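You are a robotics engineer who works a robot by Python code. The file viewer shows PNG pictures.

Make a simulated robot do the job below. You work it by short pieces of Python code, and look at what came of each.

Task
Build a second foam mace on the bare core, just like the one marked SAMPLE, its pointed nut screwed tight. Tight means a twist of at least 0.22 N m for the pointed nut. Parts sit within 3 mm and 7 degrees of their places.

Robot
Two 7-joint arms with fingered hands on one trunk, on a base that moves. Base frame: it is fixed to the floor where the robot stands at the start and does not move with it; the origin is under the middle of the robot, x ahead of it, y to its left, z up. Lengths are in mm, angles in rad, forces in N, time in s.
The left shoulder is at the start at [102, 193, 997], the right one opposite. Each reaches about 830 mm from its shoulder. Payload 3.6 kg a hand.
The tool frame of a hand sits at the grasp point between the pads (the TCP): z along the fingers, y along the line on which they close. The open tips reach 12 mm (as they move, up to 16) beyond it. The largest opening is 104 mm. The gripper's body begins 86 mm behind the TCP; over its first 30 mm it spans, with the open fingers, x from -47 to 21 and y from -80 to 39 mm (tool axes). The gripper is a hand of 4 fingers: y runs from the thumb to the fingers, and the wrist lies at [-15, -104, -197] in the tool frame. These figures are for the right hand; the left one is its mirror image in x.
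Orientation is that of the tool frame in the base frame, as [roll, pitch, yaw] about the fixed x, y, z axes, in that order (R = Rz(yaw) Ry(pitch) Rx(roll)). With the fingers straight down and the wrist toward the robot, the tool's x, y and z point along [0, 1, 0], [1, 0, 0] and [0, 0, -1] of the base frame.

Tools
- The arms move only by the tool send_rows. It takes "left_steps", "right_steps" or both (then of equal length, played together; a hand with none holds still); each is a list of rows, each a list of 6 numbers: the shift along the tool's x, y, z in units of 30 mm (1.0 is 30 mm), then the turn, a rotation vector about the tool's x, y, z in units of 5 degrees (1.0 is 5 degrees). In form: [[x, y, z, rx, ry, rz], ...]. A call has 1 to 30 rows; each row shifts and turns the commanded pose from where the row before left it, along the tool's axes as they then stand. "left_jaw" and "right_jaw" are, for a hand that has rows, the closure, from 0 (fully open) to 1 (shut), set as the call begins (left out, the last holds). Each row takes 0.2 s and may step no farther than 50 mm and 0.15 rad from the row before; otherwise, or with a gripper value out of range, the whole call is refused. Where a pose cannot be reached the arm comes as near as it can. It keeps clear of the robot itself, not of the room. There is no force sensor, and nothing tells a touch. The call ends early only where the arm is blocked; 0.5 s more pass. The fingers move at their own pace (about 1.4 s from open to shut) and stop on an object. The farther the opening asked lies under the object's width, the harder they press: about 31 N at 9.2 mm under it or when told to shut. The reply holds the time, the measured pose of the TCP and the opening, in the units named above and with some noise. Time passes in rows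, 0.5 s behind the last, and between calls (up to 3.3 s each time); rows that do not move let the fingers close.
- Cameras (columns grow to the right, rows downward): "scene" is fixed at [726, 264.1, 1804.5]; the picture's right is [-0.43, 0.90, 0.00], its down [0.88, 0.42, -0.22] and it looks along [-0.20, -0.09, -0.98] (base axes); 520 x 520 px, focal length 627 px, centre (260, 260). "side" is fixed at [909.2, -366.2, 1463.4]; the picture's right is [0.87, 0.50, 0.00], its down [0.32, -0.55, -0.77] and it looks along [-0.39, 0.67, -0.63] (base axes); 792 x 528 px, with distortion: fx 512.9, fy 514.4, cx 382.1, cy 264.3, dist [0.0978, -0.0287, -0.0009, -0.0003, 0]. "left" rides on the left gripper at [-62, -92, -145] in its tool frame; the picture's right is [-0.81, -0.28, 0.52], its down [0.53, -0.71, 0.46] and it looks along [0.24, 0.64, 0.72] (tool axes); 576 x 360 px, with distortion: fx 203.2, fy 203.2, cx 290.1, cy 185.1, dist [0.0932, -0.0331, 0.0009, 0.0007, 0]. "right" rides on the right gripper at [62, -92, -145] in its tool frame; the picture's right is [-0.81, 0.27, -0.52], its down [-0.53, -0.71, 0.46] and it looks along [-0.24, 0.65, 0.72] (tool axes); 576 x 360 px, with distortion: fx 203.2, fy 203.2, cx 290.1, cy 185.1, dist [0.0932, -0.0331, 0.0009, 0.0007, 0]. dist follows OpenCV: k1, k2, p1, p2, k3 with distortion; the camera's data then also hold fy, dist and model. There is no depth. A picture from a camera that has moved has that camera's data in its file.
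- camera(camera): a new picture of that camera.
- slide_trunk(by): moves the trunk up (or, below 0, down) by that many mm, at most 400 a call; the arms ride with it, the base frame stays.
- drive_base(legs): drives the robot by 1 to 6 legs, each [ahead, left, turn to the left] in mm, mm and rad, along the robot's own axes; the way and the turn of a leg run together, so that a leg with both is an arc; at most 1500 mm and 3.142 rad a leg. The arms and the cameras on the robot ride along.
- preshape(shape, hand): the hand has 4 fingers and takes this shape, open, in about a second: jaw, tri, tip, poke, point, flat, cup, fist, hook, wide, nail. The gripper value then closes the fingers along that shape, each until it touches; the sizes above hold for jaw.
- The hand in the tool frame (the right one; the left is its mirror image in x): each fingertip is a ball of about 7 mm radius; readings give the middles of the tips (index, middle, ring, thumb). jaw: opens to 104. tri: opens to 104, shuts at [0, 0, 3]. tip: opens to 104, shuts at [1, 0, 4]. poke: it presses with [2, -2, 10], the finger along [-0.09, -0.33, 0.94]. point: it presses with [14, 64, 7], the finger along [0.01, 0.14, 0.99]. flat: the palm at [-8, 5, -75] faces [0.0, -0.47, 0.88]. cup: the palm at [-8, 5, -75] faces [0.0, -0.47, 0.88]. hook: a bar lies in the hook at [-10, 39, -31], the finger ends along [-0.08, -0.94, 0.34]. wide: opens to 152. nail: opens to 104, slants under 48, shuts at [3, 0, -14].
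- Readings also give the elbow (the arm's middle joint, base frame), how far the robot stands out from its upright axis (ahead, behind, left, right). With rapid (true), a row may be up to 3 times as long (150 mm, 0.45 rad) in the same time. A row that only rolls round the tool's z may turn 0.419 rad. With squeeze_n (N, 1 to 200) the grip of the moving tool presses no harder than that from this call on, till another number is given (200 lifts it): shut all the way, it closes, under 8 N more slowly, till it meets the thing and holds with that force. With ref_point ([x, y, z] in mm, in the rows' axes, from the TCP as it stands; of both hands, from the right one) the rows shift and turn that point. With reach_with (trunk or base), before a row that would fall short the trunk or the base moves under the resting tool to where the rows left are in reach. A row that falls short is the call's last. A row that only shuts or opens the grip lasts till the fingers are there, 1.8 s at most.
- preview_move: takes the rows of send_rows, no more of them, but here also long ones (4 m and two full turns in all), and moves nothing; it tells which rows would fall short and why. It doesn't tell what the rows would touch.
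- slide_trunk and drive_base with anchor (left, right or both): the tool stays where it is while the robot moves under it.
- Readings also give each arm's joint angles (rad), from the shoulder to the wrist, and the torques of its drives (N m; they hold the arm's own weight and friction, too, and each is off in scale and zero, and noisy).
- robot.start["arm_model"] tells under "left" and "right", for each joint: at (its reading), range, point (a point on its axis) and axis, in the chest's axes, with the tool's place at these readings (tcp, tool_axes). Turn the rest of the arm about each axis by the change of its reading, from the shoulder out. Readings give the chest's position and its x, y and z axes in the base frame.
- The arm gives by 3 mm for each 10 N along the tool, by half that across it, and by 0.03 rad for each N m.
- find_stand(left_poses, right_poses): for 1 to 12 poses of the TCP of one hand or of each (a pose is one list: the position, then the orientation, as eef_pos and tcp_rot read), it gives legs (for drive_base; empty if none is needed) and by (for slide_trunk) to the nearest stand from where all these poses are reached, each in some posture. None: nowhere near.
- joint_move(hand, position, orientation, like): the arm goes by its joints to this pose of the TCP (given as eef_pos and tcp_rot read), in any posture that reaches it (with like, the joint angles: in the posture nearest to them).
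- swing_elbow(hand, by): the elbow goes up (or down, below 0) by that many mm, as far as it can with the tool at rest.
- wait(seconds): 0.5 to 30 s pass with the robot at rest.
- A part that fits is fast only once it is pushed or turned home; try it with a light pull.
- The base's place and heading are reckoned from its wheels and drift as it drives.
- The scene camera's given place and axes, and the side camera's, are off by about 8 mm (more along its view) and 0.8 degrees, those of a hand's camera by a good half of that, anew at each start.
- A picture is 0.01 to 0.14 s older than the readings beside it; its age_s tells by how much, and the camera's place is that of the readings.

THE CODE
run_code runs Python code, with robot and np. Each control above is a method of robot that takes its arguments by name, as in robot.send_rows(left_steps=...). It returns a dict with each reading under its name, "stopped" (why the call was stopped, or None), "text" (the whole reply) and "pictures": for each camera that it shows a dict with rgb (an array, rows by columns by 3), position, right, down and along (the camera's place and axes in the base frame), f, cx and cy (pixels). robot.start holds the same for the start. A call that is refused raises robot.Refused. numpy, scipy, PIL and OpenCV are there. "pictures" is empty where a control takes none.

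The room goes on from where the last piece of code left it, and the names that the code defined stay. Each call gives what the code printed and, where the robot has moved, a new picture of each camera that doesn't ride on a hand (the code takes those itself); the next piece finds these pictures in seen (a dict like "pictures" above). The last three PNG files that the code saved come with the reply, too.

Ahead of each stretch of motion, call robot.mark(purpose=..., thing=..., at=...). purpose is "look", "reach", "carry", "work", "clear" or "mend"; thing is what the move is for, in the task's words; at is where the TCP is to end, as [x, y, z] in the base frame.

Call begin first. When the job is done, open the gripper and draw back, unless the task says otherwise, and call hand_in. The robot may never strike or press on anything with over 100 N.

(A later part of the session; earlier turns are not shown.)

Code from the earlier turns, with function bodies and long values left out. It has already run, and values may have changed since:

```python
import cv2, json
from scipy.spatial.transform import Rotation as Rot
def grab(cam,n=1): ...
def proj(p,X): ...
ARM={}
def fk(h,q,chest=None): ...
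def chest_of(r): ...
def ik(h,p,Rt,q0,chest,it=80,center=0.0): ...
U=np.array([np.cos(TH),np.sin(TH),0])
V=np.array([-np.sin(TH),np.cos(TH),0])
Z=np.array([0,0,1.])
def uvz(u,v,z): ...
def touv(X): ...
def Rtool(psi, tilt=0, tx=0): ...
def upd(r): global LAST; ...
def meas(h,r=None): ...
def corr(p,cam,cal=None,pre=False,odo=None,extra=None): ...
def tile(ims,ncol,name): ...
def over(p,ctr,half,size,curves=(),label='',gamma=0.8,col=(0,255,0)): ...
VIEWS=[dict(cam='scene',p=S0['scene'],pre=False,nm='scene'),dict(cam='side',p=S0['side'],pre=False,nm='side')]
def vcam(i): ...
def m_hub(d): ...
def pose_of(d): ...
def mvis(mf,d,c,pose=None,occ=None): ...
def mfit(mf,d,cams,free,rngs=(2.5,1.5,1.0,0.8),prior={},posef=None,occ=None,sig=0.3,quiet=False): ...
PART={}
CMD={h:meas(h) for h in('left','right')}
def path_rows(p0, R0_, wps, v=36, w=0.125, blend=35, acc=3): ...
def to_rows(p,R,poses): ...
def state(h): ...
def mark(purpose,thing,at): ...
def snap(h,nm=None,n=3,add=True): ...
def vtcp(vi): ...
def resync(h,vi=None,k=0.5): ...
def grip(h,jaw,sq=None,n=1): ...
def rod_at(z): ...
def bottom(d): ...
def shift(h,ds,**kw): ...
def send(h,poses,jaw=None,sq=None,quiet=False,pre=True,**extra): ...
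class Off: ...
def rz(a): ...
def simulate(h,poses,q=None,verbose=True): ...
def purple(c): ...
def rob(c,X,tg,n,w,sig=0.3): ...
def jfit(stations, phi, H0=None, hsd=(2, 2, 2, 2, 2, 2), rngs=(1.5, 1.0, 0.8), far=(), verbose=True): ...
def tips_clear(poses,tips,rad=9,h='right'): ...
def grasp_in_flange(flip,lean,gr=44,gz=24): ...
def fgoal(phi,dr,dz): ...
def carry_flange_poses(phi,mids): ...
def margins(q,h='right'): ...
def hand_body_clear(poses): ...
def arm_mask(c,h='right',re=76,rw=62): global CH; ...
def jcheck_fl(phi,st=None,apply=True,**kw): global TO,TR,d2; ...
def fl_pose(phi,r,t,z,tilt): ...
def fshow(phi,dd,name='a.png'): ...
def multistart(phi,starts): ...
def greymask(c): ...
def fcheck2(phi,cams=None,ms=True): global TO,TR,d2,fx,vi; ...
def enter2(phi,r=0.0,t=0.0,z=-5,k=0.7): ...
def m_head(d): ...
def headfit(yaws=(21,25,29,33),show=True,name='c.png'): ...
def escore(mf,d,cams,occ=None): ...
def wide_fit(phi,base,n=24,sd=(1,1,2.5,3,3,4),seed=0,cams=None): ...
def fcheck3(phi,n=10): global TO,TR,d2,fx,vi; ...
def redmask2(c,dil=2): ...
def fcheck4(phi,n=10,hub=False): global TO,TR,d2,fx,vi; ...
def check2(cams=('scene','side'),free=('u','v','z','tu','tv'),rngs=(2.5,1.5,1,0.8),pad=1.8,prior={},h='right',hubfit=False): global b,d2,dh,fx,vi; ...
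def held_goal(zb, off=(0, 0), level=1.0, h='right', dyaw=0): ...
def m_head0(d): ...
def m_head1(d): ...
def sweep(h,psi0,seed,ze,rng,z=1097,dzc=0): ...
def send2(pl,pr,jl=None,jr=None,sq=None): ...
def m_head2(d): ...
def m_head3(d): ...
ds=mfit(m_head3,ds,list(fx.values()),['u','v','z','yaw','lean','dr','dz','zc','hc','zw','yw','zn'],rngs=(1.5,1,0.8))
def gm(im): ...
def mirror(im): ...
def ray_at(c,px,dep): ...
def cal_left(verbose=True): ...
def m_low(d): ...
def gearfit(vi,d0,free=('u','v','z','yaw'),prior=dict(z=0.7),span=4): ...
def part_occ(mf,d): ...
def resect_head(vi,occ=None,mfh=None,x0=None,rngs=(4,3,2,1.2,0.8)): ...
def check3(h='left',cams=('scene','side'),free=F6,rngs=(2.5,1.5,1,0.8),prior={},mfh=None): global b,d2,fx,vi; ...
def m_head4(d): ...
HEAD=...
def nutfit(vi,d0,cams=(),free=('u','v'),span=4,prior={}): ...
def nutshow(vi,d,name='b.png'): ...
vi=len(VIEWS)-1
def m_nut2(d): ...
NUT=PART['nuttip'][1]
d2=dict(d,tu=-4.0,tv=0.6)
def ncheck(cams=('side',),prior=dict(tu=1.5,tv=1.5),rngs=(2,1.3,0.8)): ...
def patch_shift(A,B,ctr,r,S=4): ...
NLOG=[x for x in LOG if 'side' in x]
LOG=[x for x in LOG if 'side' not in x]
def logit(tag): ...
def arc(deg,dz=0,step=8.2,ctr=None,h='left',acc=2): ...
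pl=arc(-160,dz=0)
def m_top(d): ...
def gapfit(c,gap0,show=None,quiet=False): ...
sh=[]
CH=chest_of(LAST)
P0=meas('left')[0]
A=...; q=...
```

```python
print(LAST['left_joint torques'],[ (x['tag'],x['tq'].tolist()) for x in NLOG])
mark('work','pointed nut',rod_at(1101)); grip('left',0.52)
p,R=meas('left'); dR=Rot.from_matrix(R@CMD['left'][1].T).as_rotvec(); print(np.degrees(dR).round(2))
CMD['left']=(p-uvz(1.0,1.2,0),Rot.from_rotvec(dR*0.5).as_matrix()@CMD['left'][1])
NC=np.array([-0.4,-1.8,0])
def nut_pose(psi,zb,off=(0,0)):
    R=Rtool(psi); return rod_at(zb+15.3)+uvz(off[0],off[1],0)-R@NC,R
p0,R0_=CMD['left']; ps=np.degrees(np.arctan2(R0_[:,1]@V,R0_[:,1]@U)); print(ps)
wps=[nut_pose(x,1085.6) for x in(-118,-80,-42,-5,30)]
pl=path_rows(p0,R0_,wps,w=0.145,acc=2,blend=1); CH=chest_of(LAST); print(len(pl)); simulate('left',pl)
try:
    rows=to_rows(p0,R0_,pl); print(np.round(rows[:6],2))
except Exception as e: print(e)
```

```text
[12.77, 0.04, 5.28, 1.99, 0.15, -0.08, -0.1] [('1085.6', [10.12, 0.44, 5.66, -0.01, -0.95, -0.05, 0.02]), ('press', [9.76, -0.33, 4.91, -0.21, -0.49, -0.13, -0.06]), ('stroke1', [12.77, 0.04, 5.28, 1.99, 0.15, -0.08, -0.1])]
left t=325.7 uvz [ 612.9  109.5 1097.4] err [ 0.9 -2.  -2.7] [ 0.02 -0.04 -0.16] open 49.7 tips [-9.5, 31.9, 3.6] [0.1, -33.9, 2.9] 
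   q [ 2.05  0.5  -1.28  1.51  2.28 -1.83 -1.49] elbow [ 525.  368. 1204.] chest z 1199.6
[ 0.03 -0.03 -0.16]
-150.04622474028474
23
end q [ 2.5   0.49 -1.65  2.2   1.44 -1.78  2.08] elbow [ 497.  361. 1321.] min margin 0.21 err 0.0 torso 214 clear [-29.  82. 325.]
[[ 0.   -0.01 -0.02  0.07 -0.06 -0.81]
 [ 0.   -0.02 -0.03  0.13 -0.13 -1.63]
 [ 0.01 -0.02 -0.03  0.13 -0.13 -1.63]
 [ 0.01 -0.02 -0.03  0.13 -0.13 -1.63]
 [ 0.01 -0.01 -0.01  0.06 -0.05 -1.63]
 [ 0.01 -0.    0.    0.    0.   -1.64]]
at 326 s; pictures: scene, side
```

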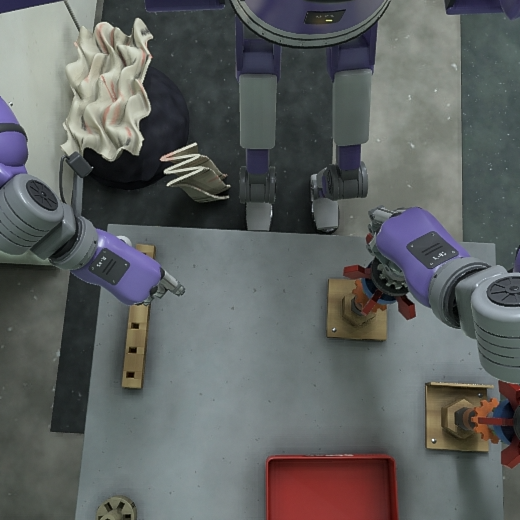

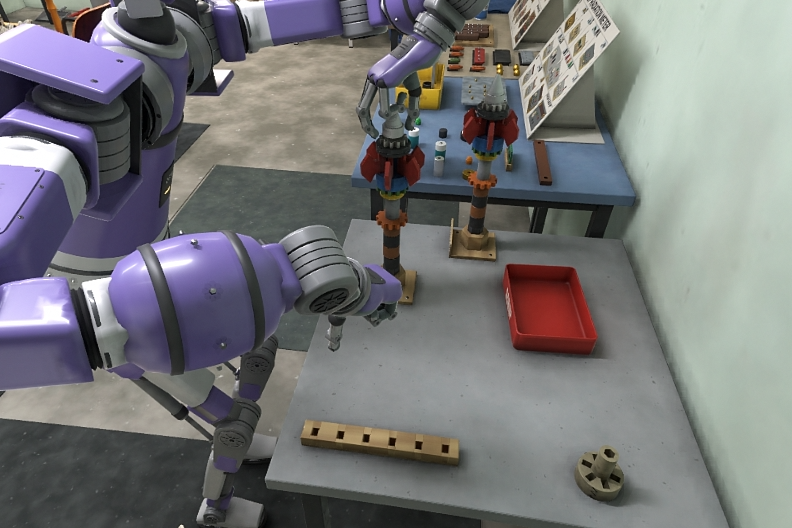

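```python
import inspect
simulate('left',pl)
mark('reach','pointed nut',pl[-1][0])
send('left',pl)
print(LAST['text'][:1500])
```

```text
end q [ 2.5   0.49 -1.65  2.2   1.44 -1.78  2.08] elbow [ 497.  361. 1321.] min margin 0.21 err 0.0 torso 214 clear [-29.  82. 325.]
{"left joints allow a turn about the tool's z of": [4.712, -1.745]}
left t=330.9 uvz [ 617.1  115.4 1102. ] err [1.1 3.  1.1] [ 0.23 -0.17 -0.01] open 50.1 tips [-9.5, 31.9, 3.6] [0.1, -33.9, 2.9] 
   q [ 2.52  0.49 -1.66  2.2   1.44 -1.77  2.08] elbow [ 494.  364. 1327.] chest z 1199.8
time_s: 330.9
left_eef_pos: [526.0, 342.8, 1102.0]
left_tcp_rot: [3.137, -0.002, 2.487]
left_opening: 50.1
left_shape: tri
left_fingertips: [[-9.5, 31.9, 3.6], [8.6, 33.4, 4.3], [25.1, -7.5, -54.7], [0.1, -33.9, 2.9]]
left_joint angles: [2.517, 0.494, -1.665, 2.201, 1.443, -1.772, 2.082]
left_joint torques: [10.75, 0.85, 5.53, -0.62, -0.85, -0.19, -0.05]
left_elbow: [316.8, 525.2, 1326.7]
right_eef_pos: [634.3, 44.6, 948.4]
right_tcp_rot: [-3.141, -0.176, 2.929]
right_opening: 76.5
right_shape: tip
right_fingertips: [[-0.4, 44.5, 4.3], [-9.1, -4.8, -47.1], [-25.3, -7.2, -55.2], [-0.2, -45.9, 2.9]]
right_joint angles: [1.71, 1.527, -1.424, 2.119, 1.88, -0.878, -0.405]
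right_joint torques: [5.96, 2.21, 4.96, 1.21, 0.3, 0.59, -0.08]
right_elbow: [500.6, -303.2, 1181.9]
left joints allow a turn about the tool's z of: [4.712, -1.745]
trunk travel left (down, up): [-423.0, 113.0]
robot x, y, heading: [174.5, 98.9, 0.472]
stands out: [484.0, 260.0, 375.0, 568.0]
chest position: [216.8, 118.8, 1199.8]
chest axes: [[0.7998, 0.4073, -0.441], [-0.4538, 0.8911, 0.0], [0.393, 0.2001, 0.8975]]
at 331 s; pictures: scene, side
```

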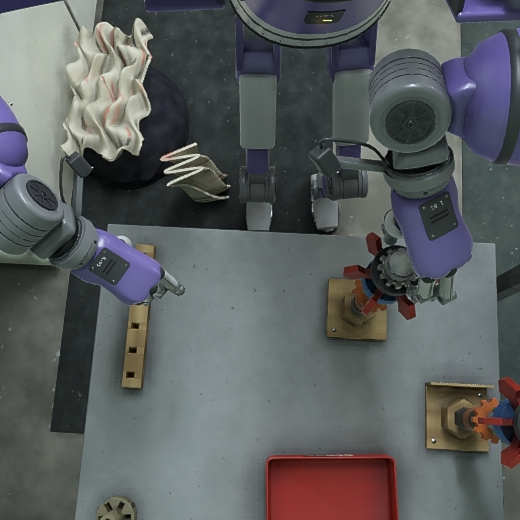

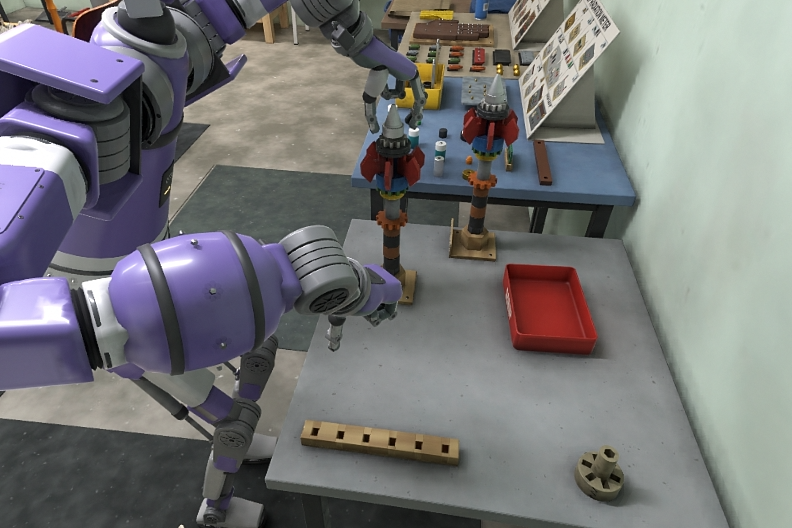

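```python
p=snap('left'); vi=len(VIEWS)-1
print(HEAD); print(NUT)
from PIL import Image
Image.fromarray(np.clip(p['rgb'],0,255).astype(np.uint8)).resize((1152,720),Image.LANCZOS).save('a.png')
sh=[]; d=gapfit(corr(grab('side',8),'side'),5.0,sh)
```

```text
{'u': 614.8092252433888, 'v': 111.25414848343311, 'z': 1062.3479416835519, 'Rs': 12.177589850116338, 'af': 12.295821319611504, 'hs': 45.146777805907476, 'h': 70.85882733512814, 'Ro': 29.76896786095689, 's0': 13.366413064272157, 's1': 25.284793114737496, 'sw': 8.211186370839883, 'yaw': 26.99306901518998, '_cost': 0.6009995395990084, '_sd': {'u': np.float64(0.029964978950005123), 'v': np.float64(0.0396367701397873), 'z': np.float64(0.17761720558427885), 'yaw': np.float64(0.0330480827172297), 'lean': np.float64(0.17883187827062372), 'dr': np.float64(0.06977925812371082), 'dz': np.float64(0.22384435524957175), 'zc': np.float64(0.2288468223413432), 'zw': np.float64(0.21531084105773046), 'yw': np.float64(0.20736054366288717), 'wu': np.float64(0.07725352746027167), 'wv': np.float64(0.10165807460376064)}, '_n': [547, 520], 'tu': 0, 'tv': 0, 'lean': 2.2777555311929634, 'dr': 0.12083168902311962, 'dz': 0.9290684618834484, 'zc': 7.485828869975529, 'hc': 13.536701764610296, 'zw': 17.909107609629544, 'yw': 2.354786218357048, 'zn': 18.735572148288973, 'wu': 0.5395751880432456, 'wv': 0.36461101380235494}
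{'u': 641.1193246532376, 'v': 245.8197691290837, 'z': 790.8897012168774, 'h': np.float64(50.55531449530258), 'hc': 35.6, 'Ro': 17.45, 'Rc': 15.55, 'Rt': 3.55, '_cost': 0.36655284907316166, '_sd': {'u': np.float64(0.0912575159442109), 'v': np.float64(0.14361749388146539), 'z': np.float64(11.219627121116746), 'h': np.float64(11.220132589615906), 'hc': np.float64(11.220275895508838), 'Ro': np.float64(0.07028125090426543), 'Rc': np.float64(0.5779686017813257), 'Rt': np.float64(4.766800814661114)}, '_n': [66, 67]}
u 614.39 v 111.15 hub yaw 25.7 gear yaw -4.8 gear top 1080.10 gap 5.61 nut bottom 1085.71
at 331 s; pictures: a.png
```

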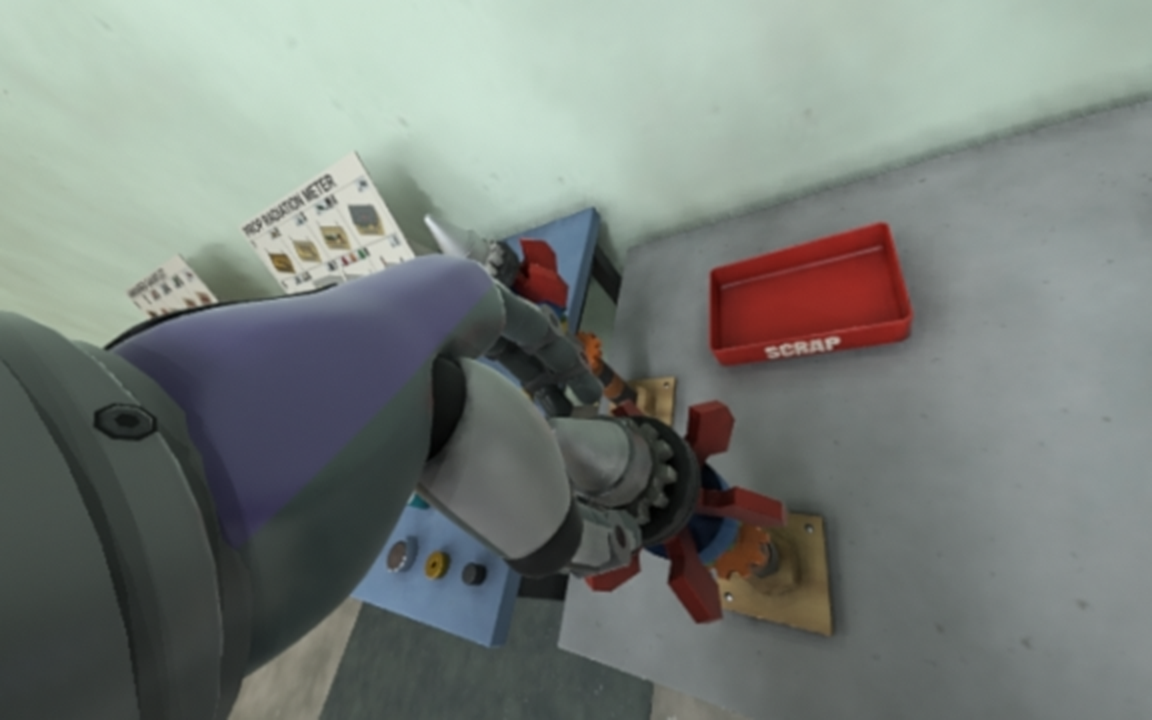

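```python
def nut_d(zb): return dict(NUT,u=HEAD['u'],v=HEAD['v'],z=zb+NUT['h'],tu=0,tv=0,yaw=0)
def m_all(d): return m_head4(d)+[Off(p,[0,0,d['zw']+d.get('gap',GAP)+NUT['h']]) for p in m_nut2(NUT)]
GAP=5.3
def where(show=True,snapit=True):
    global vi
    if snapit: snap('left'); vi=len(VIEWS)-1
    resect_head(vi,None,m_all)
    t,R=vtcp(vi); print('true tcp',touv(t).round(2),'cmd',touv(CMD['left'][0]).round(2),'meas',touv(meas('left')[0]).round(2),'dR true-cmd',np.degrees(Rot.from_matrix(R@CMD['left'][1].T).as_rotvec()).round(2))
    X=uvz(HEAD['u'],HEAD['v'],HEAD['z']+HEAD['zw']+GAP); print('nut bottom centre in tool',(R.T@(X-t)).round(2))
    if show:
        c=vcam(vi); x=mvis(m_all,HEAD,c); return over(c,proj(c,X)[0],60*c['f']/np.linalg.norm(c['position']-X),640,[x[2][x[4]]],gamma=0.75)
im=where(snapit=False)
tile([im]+sh,2,'a.png')
```

```text
resect [-0.87  2.01  0.45 -0.91 -1.3  -2.72] score 218 of 407
true tcp [ 616.68  115.45 1100.59] cmd [ 616.01  112.44 1100.9 ] meas [ 617.14  115.41 1102.  ] dR true-cmd [ 0.35 -0.06  0.21]
nut bottom centre in tool [-2.73 -3.81 15.  ]
at 331 s; pictures: a.png
```

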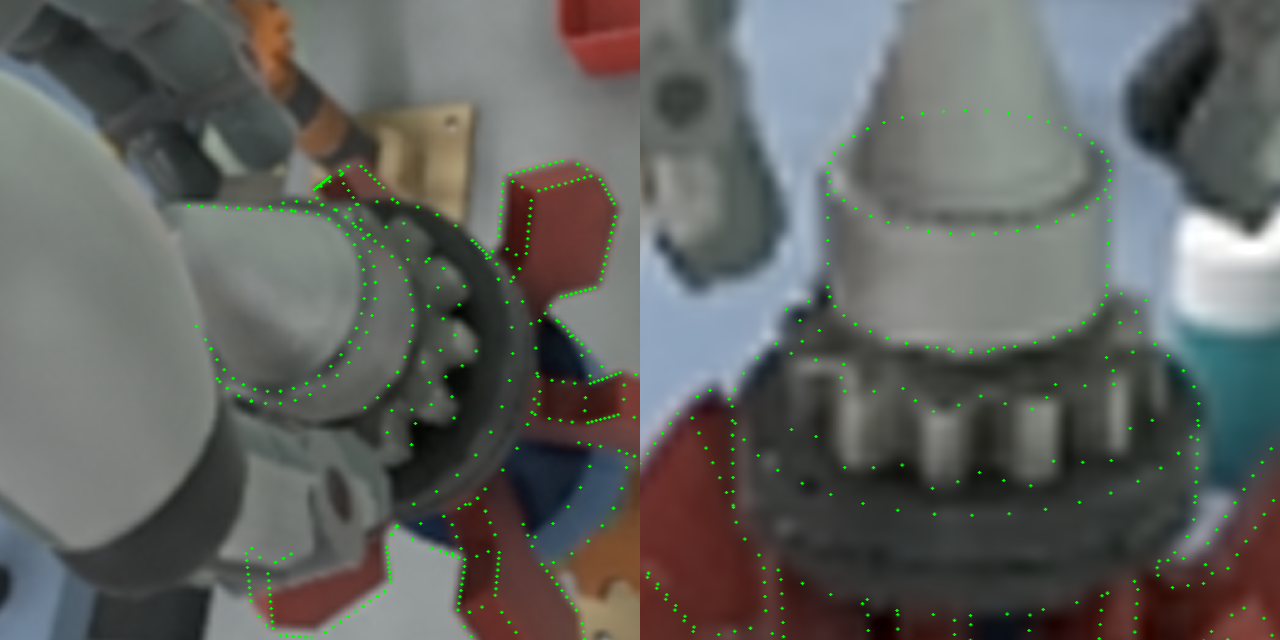

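```python
resync('left',vi,1.0)
print(ARM['left']['rng'])
CH=chest_of(LAST)
q0=np.array(LAST['left_joint angles'])
for sgn,n in((1,8),(-1,17)):
    q=q0.copy()
    for k in range(1,n+1):
        psi=30+sgn*10*k
        print(psi,end=' '); q=simulate('left',[nut_pose(psi-sgn*5,1085.6),nut_pose(psi,1085.6)],q)
```

```text
[[-1.152  2.967]
 [-0.401  2.566]
 [-2.566  2.566]
 [ 0.035  2.513]
 [-2.862  2.862]
 [-2.007  2.007]
 [-3.002  3.002]]
40 end q [ 2.52  0.43 -1.68  2.14  1.51 -1.84  2.24] elbow [ 502.  344. 1328.] min margin 0.16 err 0.0 torso 219 clear [-26. 121. 328.]
50 end q [ 2.52  0.38 -1.69  2.08  1.58 -1.9   2.39] elbow [ 507.  329. 1330.] min margin 0.10 err 0.0 torso 228 clear [-26. 123. 328.]
60 end q [ 2.52  0.33 -1.7   2.01  1.66 -1.96  2.54] elbow [ 512.  315. 1331.] min margin 0.05 err 0.0 torso 238 clear [-26. 125. 328.]
70 end q [ 2.54  0.29 -1.74  1.93  1.75 -1.98  2.67] elbow [ 514.  302. 1337.] min margin 0.03 err 0.0 torso 250 clear [-26. 127. 328.]
80 end q [ 2.56  0.25 -1.79  1.86  1.84 -1.98  2.79] elbow [ 513.  290. 1344.] min margin 0.03 err 0.0 torso 259 clear [-26. 130. 328.]
90 end q [ 2.58  0.22 -1.84  1.78  1.94 -1.98  2.91] elbow [ 513.  280. 1348.] min margin 0.03 err 0.0 torso 268 clear [-26. 133. 328.]
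100 end q [ 2.68  0.16 -1.99  1.71  2.1  -1.89  2.97] elbow [ 501.  262. 1372.] min margin 0.03 err 0.0 torso 268 clear [-26. 135. 328.]
110 end q [ 2.81  0.06 -2.19  1.64  2.31 -1.77  2.97] elbow [ 481.  232. 1400.] min margin 0.03 err 0.0 torso 256 clear [-26. 138. 328.]
20 end q [ 2.5   0.55 -1.65  2.25  1.39 -1.69  1.92] elbow [ 488.  378. 1318.] min margin 0.27 err 0.0 torso 213 clear [-26. 119. 328.]
10 end q [ 2.49  0.62 -1.63  2.28  1.35 -1.6   1.75] elbow [ 479.  396. 1310.] min margin 0.23 err 0.0 torso 216 clear [-26. 118. 328.]
0 end q [ 2.47  0.69 -1.62  2.3   1.33 -1.5   1.56] elbow [ 470.  413. 1301.] min margin 0.21 err 0.0 torso 224 clear [-26. 118. 328.]
-10 end q [ 2.44  0.75 -1.6   2.3   1.34 -1.4   1.36] elbow [ 461.  428. 1291.] min margin 0.21 err 0.0 torso 236 clear [-26. 118. 328.]
-20 end q [ 2.42  0.8  -1.58  2.29  1.37 -1.29  1.14] elbow [ 452.  441. 1281.] min margin 0.21 err 0.0 torso 250 clear [-26. 119. 328.]
-30 end q [ 2.39  0.85 -1.56  2.27  1.43 -1.2   0.91] elbow [ 445.  450. 1272.] min margin 0.23 err 0.0 torso 267 clear [-26. 120. 328.]
-40 end q [ 2.36  0.87 -1.55  2.23  1.52 -1.13  0.67] elbow [ 441.  457. 1263.] min margin 0.26 err 0.0 torso 284 clear [-26. 121. 328.]
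-50 end q [ 2.32  0.89 -1.52  2.18  1.64 -1.09  0.41] elbow [ 440.  460. 1256.] min margin 0.31 err 0.0 torso 302 clear [-26. 119. 328.]
-60 end q [ 2.28  0.89 -1.5   2.12  1.76 -1.08  0.15] elbow [ 443.  459. 1249.] min margin 0.36 err 0.0 torso 320 clear [-26. 117. 328.]
-70 end q [ 2.24  0.87 -1.47  2.05  1.88 -1.1  -0.1 ] elbow [ 448.  456. 1242.] min margin 0.43 err 0.0 torso 336 clear [-26. 114. 328.]
-80 end q [ 2.21  0.84 -1.44  1.98  1.99 -1.15 -0.33] elbow [ 456.  451. 1236.] min margin 0.50 err 0.0 torso 350 clear [-26. 113. 328.]
-90 end q [ 2.17  0.8  -1.41  1.9   2.08 -1.23 -0.54] elbow [ 466.  442. 1230.] min margin 0.57 err 0.0 torso 361 clear [-26. 111. 328.]
-100 end q [ 2.15  0.76 -1.38  1.83  2.15 -1.32 -0.73] elbow [ 477.  432. 1226.] min margin 0.65 err 0.0 torso 369 clear [-26. 111. 328.]
-110 end q [ 2.13  0.7  -1.37  1.75  2.21 -1.42 -0.9 ] elbow [ 488.  420. 1223.] min margin 0.59 err 0.0 torso 375 clear [-26. 111. 328.]
-120 end q [ 2.12  0.65 -1.35  1.68  2.25 -1.52 -1.06] elbow [ 499.  406. 1221.] min margin 0.48 err 0.0 torso 380 clear [-26. 105. 328.]
-130 end q [ 2.11  0.59 -1.35  1.61  2.27 -1.63 -1.2 ] elbow [ 510.  391. 1220.] min margin 0.38 err 0.0 torso 382 clear [-26.  97. 328.]
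-140 end q [ 2.11  0.53 -1.34  1.55  2.29 -1.74 -1.34] elbow [ 520.  375. 1220.] min margin 0.27 err 0.0 torso 382 clear [-26.  91. 328.]
at 331 s; pictures: none, as the robot has not moved
```

```python
p1=nut_pose(30,1085.6)
mark('work','pointed nut',p1[0])
send('left',[p1],quiet=True)
grip('left',1.0,14)
print(LAST['left_joint torques'])
pl=arc(-135,-1.2)
simulate('left',pl)
send('left',pl)
print(LAST['left_joint torques'])
logit('s2')
sh=[]; d=gapfit(NLOG[-1]['side'],5.0,sh)
im=where()
tile([im]+sh,2,'a.png')
```

```text
{"left joints allow a turn about the tool's z of": [4.712, -1.745]}
left t=333.3 uvz [ 615.6  111.3 1100.8] err [-0.4 -1.2 -0.1] [-0.22  0.38  0.05] open 27.0 tips [-9.3, 18.9, 4.1] [0.4, -21.6, 3.3] 
   q [ 2.51  0.49 -1.66  2.19  1.45 -1.77  2.08] elbow [ 495.  360. 1324.] chest z 1199.8
[11.27, 0.19, 6.16, -0.83, -0.83, -0.31, -0.04]
end q [ 2.14  0.73 -1.38  1.79  2.18 -1.36 -0.82] elbow [ 482.  426. 1225.] min margin 0.21 err 0.0 torso 373 clear [-27. 110. 327.]
{"left joints allow a turn about the tool's z of": [2.269, -4.189]}
left t=337.5 uvz [ 614.   108.8 1100. ] err [-0.6 -0.5  0.3] [-0.59  0.16 -0.17] open 26.5 tips [-9.3, 18.9, 4.1] [0.4, -21.6, 3.3] 
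   q [ 2.15  0.73 -1.37  1.79  2.2  -1.36 -0.82] elbow [ 481.  429. 1223.] chest z 1196.7
[12.34, -0.55, 6.74, 0.68, 0.51, 0.32, 0.02]
u 612.65 v 108.88 hub yaw 26.0 gear yaw 2.3 gear top 1080.40 gap 3.60 nut bottom 1084.00
resect [ 2.65  0.66 -1.39 -0.75 -0.77 -3.47] score 255 of 418
true tcp [ 612.91  109.07 1100.38] cmd [ 614.56  109.37 1099.7 ] meas [ 613.98  108.82 1100.  ] dR true-cmd [-0.65 -0.    0.16]
nut bottom centre in tool [ 1.3  -2.76 14.79]
at 338 s; pictures: scene, side, a.png
```

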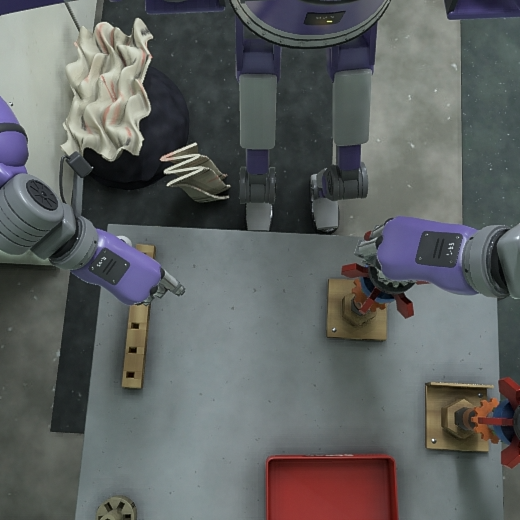

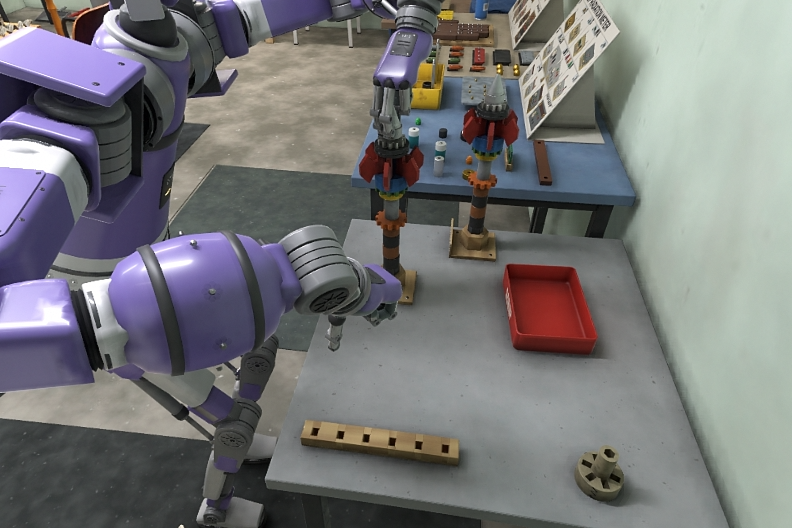

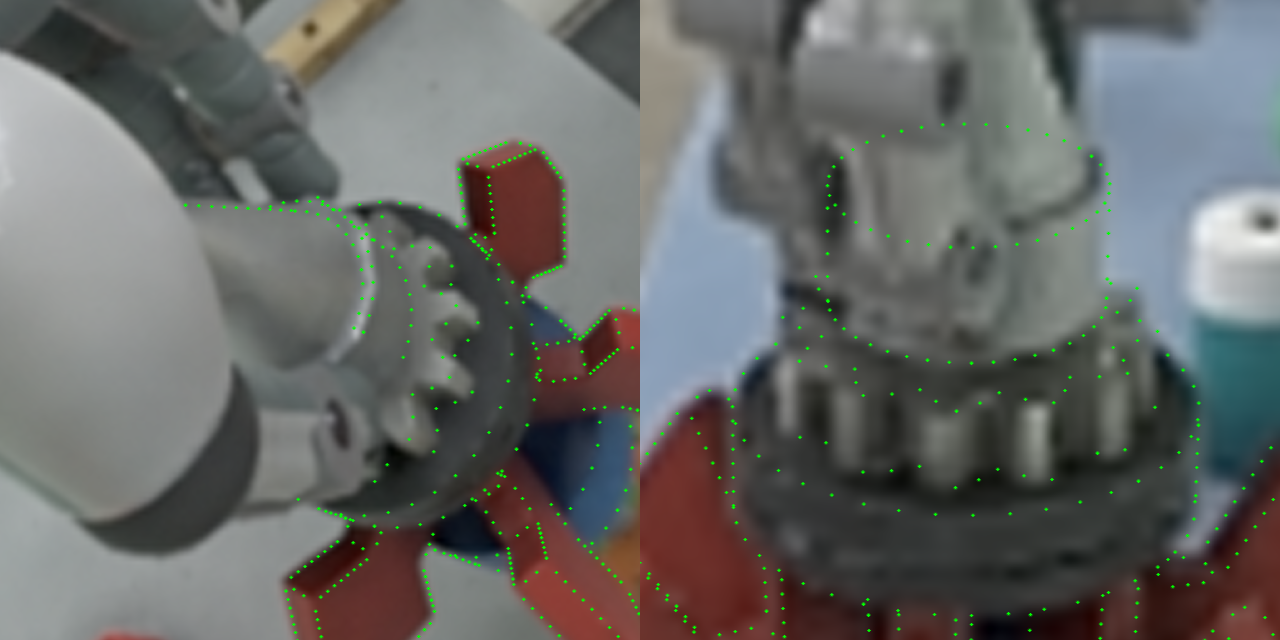

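```python
def roll_rows(deg,step,acc=2):
    n=1
    while True:
        k=np.arange(n); sp=np.minimum(1,np.minimum((k+1)/acc,(n-k)/acc))
        if sp.sum()*step>=abs(deg)-1e-6: break
        n+=1
    return sp/sp.sum()*deg
def roll(deg,step,jaw=None,sq=None,ref=None,lead=True,h='left'):
    # deg: about base +z (ccw from above); pure tool-z rolls about the nut's axis
    ref=np.array(NC if ref is None else ref,float); ds_=roll_rows(deg,step)
    rows=([[0.]*6] if lead else [])+[[0.,0.,0.,0.,0.,float(-x/5)] for x in ds_]
    kw={h+'_steps':rows,'ref_point':[float(x) for x in ref]}
    if jaw is not None: kw[h+'_jaw']=float(jaw)
    if sq is not None: kw['squeeze_n']=sq
    r=upd(robot.send_rows(**kw)); p,R=CMD[h]; c=p+R@ref; R1=R@rz(-deg); CMD[h]=(c-R1@ref,R1)
    odd=[k for k in r if k not in robot.start and 'allow a turn' not in k]
    if odd or r['stopped']: print(r['stopped'],{k:r[k] for k in odd}); state(h); raise RuntimeError('odd')
    state(h); print('   tq',LAST[h+'_joint torques']); return r
print(NC, CMD['left'][1][:,2])
mark('reach','pointed nut',nut_pose(30,1084.4)[0])
roll(135,14,jaw=0.52)
logit('o2')
sh=[]; d=gapfit(NLOG[-1]['side'],4.6,sh); GAP=d['gap']
im=where()
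tile([im]+sh,2,'a.png')
```

```text
[-0.4 -1.8  0. ] [ 0.  0. -1.]
left t=341.5 uvz [ 615.1  113.  1099.7] err [-0.9  0.6  0. ] [-0.33  0.11 -0.01] open 49.7 tips [-7.8, 31.7, 4.4] [0.3, -32.8, 2.9] 
   q [ 2.54  0.49 -1.68  2.2   1.46 -1.75  2.09] elbow [ 494.  360. 1329.] chest z 1199.4
   tq [11.05, 0.01, 6.09, -0.78, -0.72, -0.39, -0.05]
u 614.34 v 111.38 hub yaw 26.1 gear yaw -3.0 gear top 1080.90 gap 4.13 nut bottom 1085.04
resect [-1.43  1.84 -0.18 -1.07 -1.3  -3.77] score 261 of 439
true tcp [ 614.13  112.57 1100.34] cmd [ 616.    112.45 1099.7 ] meas [ 615.07  113.03 1099.7 ] dR true-cmd [-0.16 -0.2   0.34]
nut bottom centre in tool [-1.41 -0.08 15.96]
at 342 s; pictures: scene, side, a.png
```

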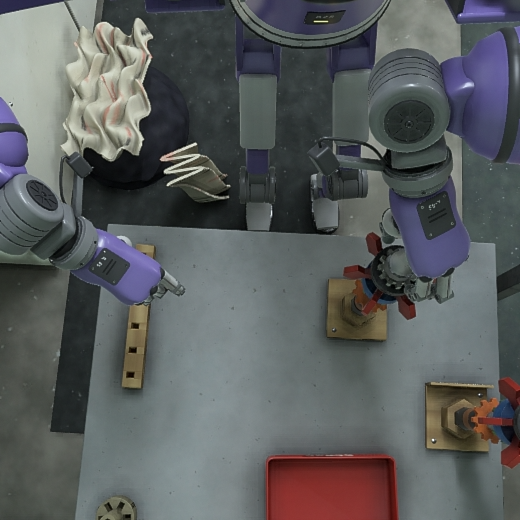

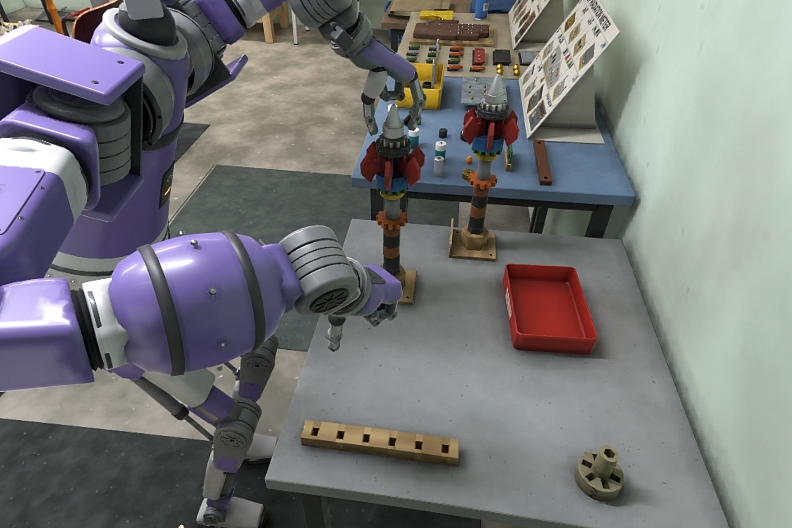

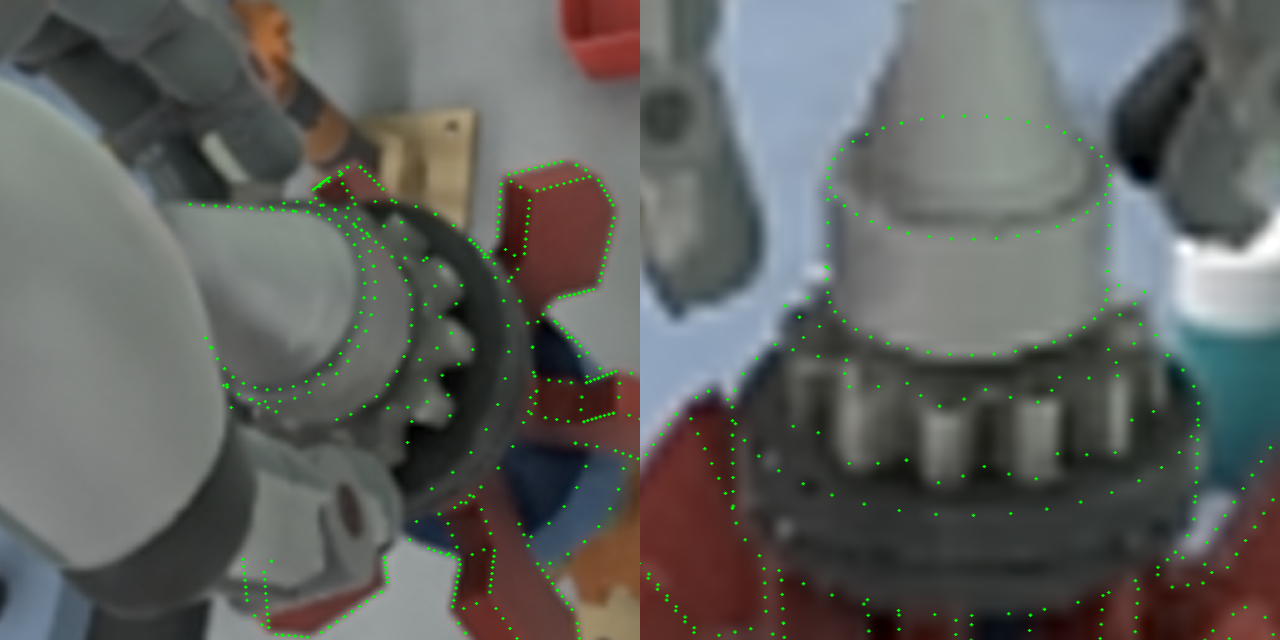

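```python
def roll(deg,step,jaw=None,sq=None,ref=None,lead=True,h='left',d0=None,d1=None):
    # deg: about base +z (ccw from above); rolls about the nut's axis; d0/d1: small base shifts merged in the first/last row
    ref=np.array(NC if ref is None else ref,float); ds_=roll_rows(deg,step); p,R=CMD[h]; c=p+R@ref
    rows=[[0.]*6] if lead else []
    for i,x in enumerate(ds_):
        dd=np.zeros(3)
        if i==0 and d0 is not None: dd=dd+d0
        if i==len(ds_)-1 and d1 is not None: dd=dd+d1
        rows.append([float(a) for a in R.T@dd/30]+[0.,0.,float(-x/5)]); c=c+dd; R=R@rz(-x)
    kw={h+'_steps':rows,'ref_point':[float(x) for x in ref]}
    if jaw is not None: kw[h+'_jaw']=float(jaw)
    if sq is not None: kw['squeeze_n']=sq
    r=upd(robot.send_rows(**kw)); CMD[h]=(c-R@ref,R)
    odd=[k for k in r if k not in robot.start and 'allow a turn' not in k]
    if odd or r['stopped']: print(r['stopped'],{k:r[k] for k in odd}); state(h); raise RuntimeError('odd')
    state(h); print('   tq',LAST[h+'_joint torques']); return r
def psi_now(R=None):
    R=CMD['left'][1] if R is None else R
    return np.degrees(Rot.from_matrix(R@Rtool(0).T).as_rotvec()[2])
def cycle(n,gap0,d0=np.zeros(3),sq=14,back=True):
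    global GAP
    mark('work','pointed nut',CMD['left'][0])
    roll(-135,11,jaw=1.0,sq=sq,d0=d0,d1=-0.6*Z+uvz(0.5,1.5,0)); logit('s%d'%n); print('   turn error deg %.2f'%(psi_now(meas('left')[1])-psi_now()))
    d=gapfit(NLOG[-1]['side'],gap0)
    if not back: return
    mark('reach','pointed nut',CMD['left'][0])
    roll(135,14,jaw=0.52,d0=-uvz(0.5,1.5,0)); logit('o%d'%n)
    d=gapfit(NLOG[-1]['side'],gap0,sh); GAP=d['gap']+d['z']+d['zw']-HEAD['z']-HEAD['zw']
sh=[]
cycle(3,4.0,d0=uvz(1.4,0.6,-0.3))
cycle(4,3.4)
im=where()
tile([im]+sh,3,'a.png')
```

```text
left t=345.5 uvz [ 615.6  111.3 1099. ] err [-0.9 -0.2  0.2] [-0.64  0.41 -0.11] open 25.1 tips [-8.3, 18.5, 3.9] [0.3, -23.2, 2.7] 
   q [ 2.12  0.73 -1.37  1.78  2.18 -1.37 -0.83] elbow [ 482.  430. 1223.] chest z 1202.2
   tq [13.05, -0.25, 7.28, 0.81, 0.47, 0.41, -0.02]
   turn error deg -0.11
u 613.77 v 110.86 hub yaw 25.3 gear yaw -5.1 gear top 1080.61 gap 3.30 nut bottom 1083.91
left t=349.4 uvz [ 616.5  111.5 1099.7] err [-0.9 -1.6  0.9] [-0.3   0.06 -0.18] open 49.5 tips [-9.2, 32.6, 5.4] [0.2, -33.4, 3.2] 
   q [ 2.55  0.48 -1.7   2.2   1.46 -1.73  2.09] elbow [ 488.  360. 1335.] chest z 1200.2
   tq [10.47, 0.76, 5.86, -0.58, -0.86, -0.19, -0.01]
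u 614.32 v 111.18 hub yaw 25.1 gear yaw -3.8 gear top 1080.52 gap 4.03 nut bottom 1084.56
left t=353.5 uvz [ 616.6  110.4 1099. ] err [ 0.1 -1.   0.8] [-0.58  0.39  0.01] open 24.7 tips [-9.1, 17.1, 3.4] [0.1, -23.7, 3.0] 
   q [ 2.14  0.74 -1.39  1.78  2.19 -1.36 -0.84] elbow [ 481.  428. 1227.] chest z 1201.0
   tq [12.64, 0.62, 7.4, 0.51, 0.64, 0.29, -0.03]
   turn error deg 0.01
u 614.33 v 112.24 hub yaw 25.0 gear yaw -2.5 gear top 1080.80 gap 2.92 nut bottom 1083.72
left t=357.5 uvz [ 617.4  112.5 1097.8] err [ 0.  -0.6 -0.4] [-0.24 -0.04  0.17] open 50.8 tips [-8.1, 33.4, 4.1] [0.5, -31.9, 2.8] 
   q [ 2.58  0.48 -1.73  2.2   1.47 -1.71  2.1 ] elbow [ 487.  358. 1336.] chest z 1198.3
   tq [11.6, 0.35, 5.6, -0.33, -0.87, -0.34, 0.0]
u 614.29 v 111.19 hub yaw 25.3 gear yaw -4.7 gear top 1080.58 gap 3.64 nut bottom 1084.22
resect [-0.68  0.76  2.06 -0.07 -0.92 -3.18] score 175 of 364
true tcp [ 617.03  112.9  1096.87] cmd [ 617.4   113.05 1098.2 ] meas [ 617.44  112.48 1097.8 ] dR true-cmd [-0.03 -0.17  0.17]
nut bottom centre in tool [-0.27 -2.77 12.64]
at 358 s; pictures: scene, side, a.png
```

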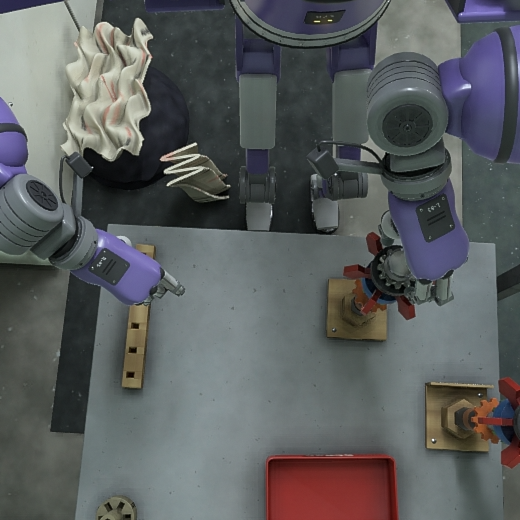

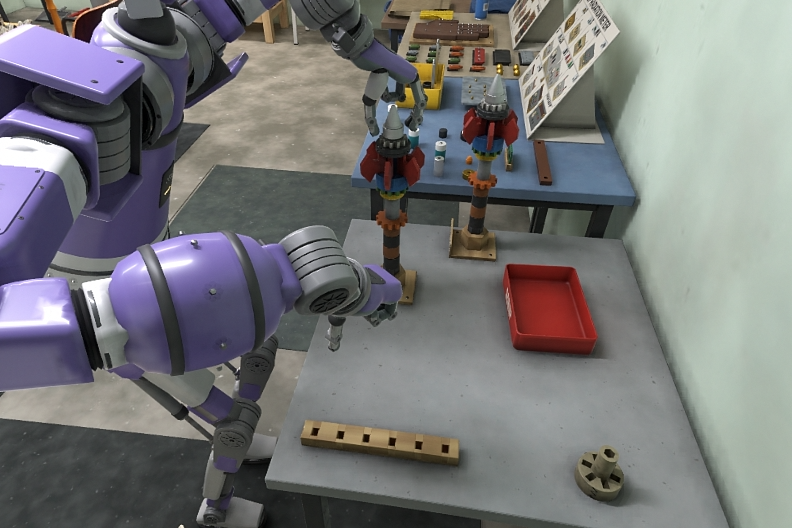

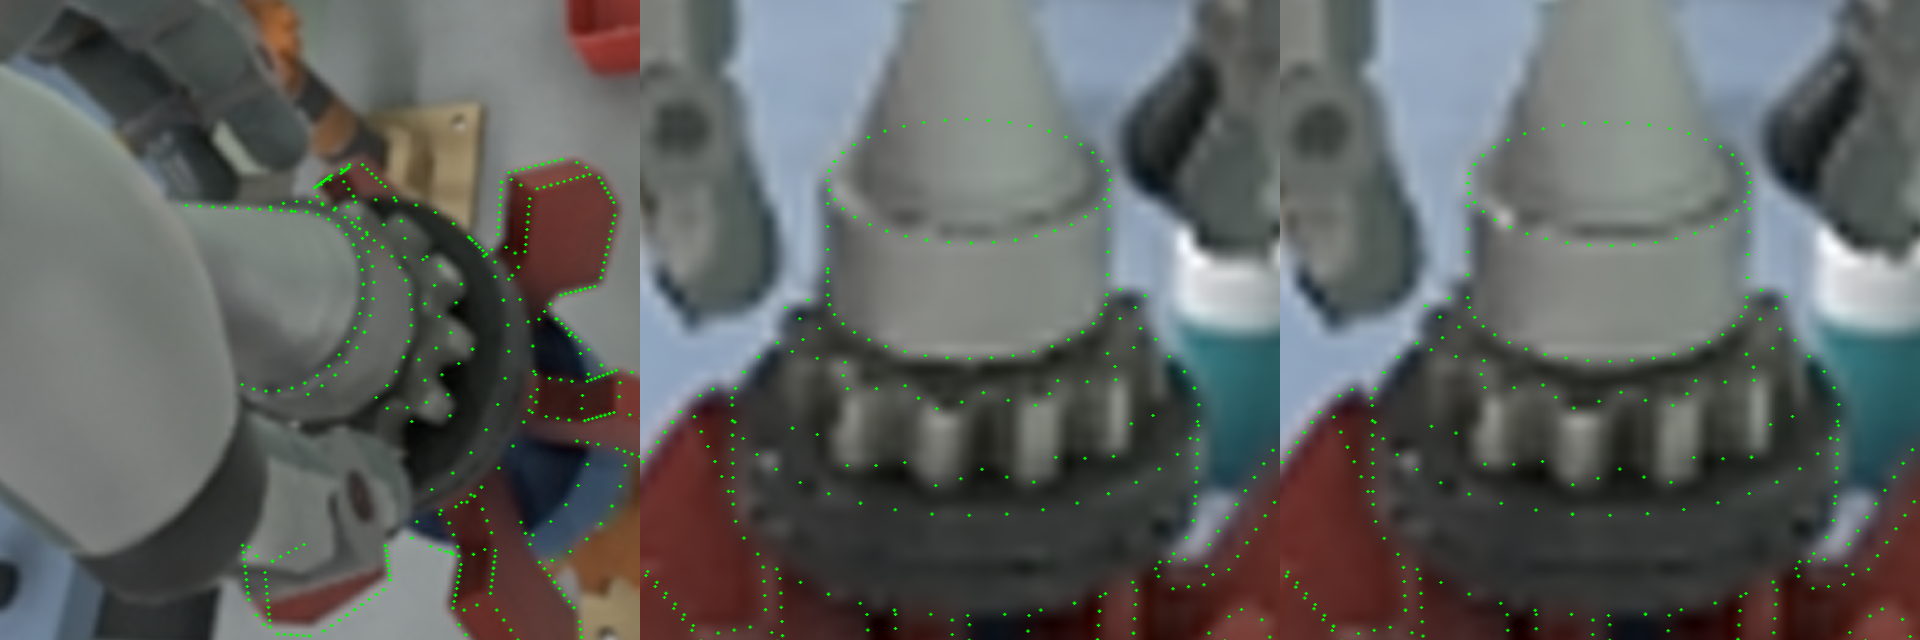

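```python
cs=[corr(grab('scene',8),'scene'),corr(grab('side',8),'side')]
cs=[dict(c,mask=purple(c)) for c in cs]
for sel in ([0],[1],[0,1]):
    d=mfit(m_head4,dict(HEAD),[cs[i] for i in sel],['u','v','yaw'],rngs=(2,1.3,0.8),quiet=True); print(sel,{k:round(d[k],2) for k in('u','v','yaw')})
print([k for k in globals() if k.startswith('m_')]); print(PART.keys())
print({k:(round(v,2) if isinstance(v,float) else v) for k,v in ds.items() if not k.startswith('_')})
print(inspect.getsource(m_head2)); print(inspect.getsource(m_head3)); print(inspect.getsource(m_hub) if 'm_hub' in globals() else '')
for e in NLOG: print(e['tag'],end=' '); gapfit(e['side'],4.5)
```

```text
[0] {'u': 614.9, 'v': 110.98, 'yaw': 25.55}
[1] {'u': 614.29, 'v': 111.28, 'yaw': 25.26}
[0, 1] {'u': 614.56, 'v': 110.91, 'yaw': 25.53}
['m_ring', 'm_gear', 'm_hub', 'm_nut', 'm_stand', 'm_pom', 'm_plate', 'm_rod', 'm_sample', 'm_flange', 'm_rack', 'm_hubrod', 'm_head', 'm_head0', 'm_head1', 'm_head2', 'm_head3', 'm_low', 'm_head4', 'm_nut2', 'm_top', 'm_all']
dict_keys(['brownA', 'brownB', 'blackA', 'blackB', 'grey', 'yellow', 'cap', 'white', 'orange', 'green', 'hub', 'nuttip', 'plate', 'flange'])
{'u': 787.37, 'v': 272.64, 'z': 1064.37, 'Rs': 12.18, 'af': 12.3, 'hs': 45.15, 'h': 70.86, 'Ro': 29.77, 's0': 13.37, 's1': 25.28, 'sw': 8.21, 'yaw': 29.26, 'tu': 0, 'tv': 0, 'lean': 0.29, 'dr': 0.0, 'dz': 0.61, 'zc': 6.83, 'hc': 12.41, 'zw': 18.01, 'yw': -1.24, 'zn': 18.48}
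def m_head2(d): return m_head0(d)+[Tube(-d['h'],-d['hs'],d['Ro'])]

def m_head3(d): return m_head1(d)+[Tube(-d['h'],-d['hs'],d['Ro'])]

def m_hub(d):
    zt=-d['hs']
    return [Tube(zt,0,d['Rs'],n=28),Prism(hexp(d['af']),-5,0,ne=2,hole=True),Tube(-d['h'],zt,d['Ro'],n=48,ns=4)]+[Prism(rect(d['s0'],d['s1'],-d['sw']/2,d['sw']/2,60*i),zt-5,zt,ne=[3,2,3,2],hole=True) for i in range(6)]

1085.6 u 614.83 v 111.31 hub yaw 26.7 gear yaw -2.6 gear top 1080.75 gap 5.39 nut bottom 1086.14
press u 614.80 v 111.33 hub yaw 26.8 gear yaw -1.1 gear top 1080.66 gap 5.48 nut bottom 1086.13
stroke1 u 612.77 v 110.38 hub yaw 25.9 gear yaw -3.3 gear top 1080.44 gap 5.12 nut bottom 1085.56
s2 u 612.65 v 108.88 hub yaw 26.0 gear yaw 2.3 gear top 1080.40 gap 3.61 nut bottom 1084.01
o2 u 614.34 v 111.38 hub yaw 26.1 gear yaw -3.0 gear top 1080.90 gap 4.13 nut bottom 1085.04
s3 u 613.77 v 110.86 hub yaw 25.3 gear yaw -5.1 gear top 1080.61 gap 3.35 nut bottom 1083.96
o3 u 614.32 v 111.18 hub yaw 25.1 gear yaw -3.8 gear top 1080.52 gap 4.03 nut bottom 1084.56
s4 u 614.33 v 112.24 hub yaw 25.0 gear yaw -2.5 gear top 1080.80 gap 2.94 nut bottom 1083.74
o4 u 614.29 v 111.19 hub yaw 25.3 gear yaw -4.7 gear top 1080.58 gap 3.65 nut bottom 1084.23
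at 358 s; pictures: none, as the robot has not moved
```

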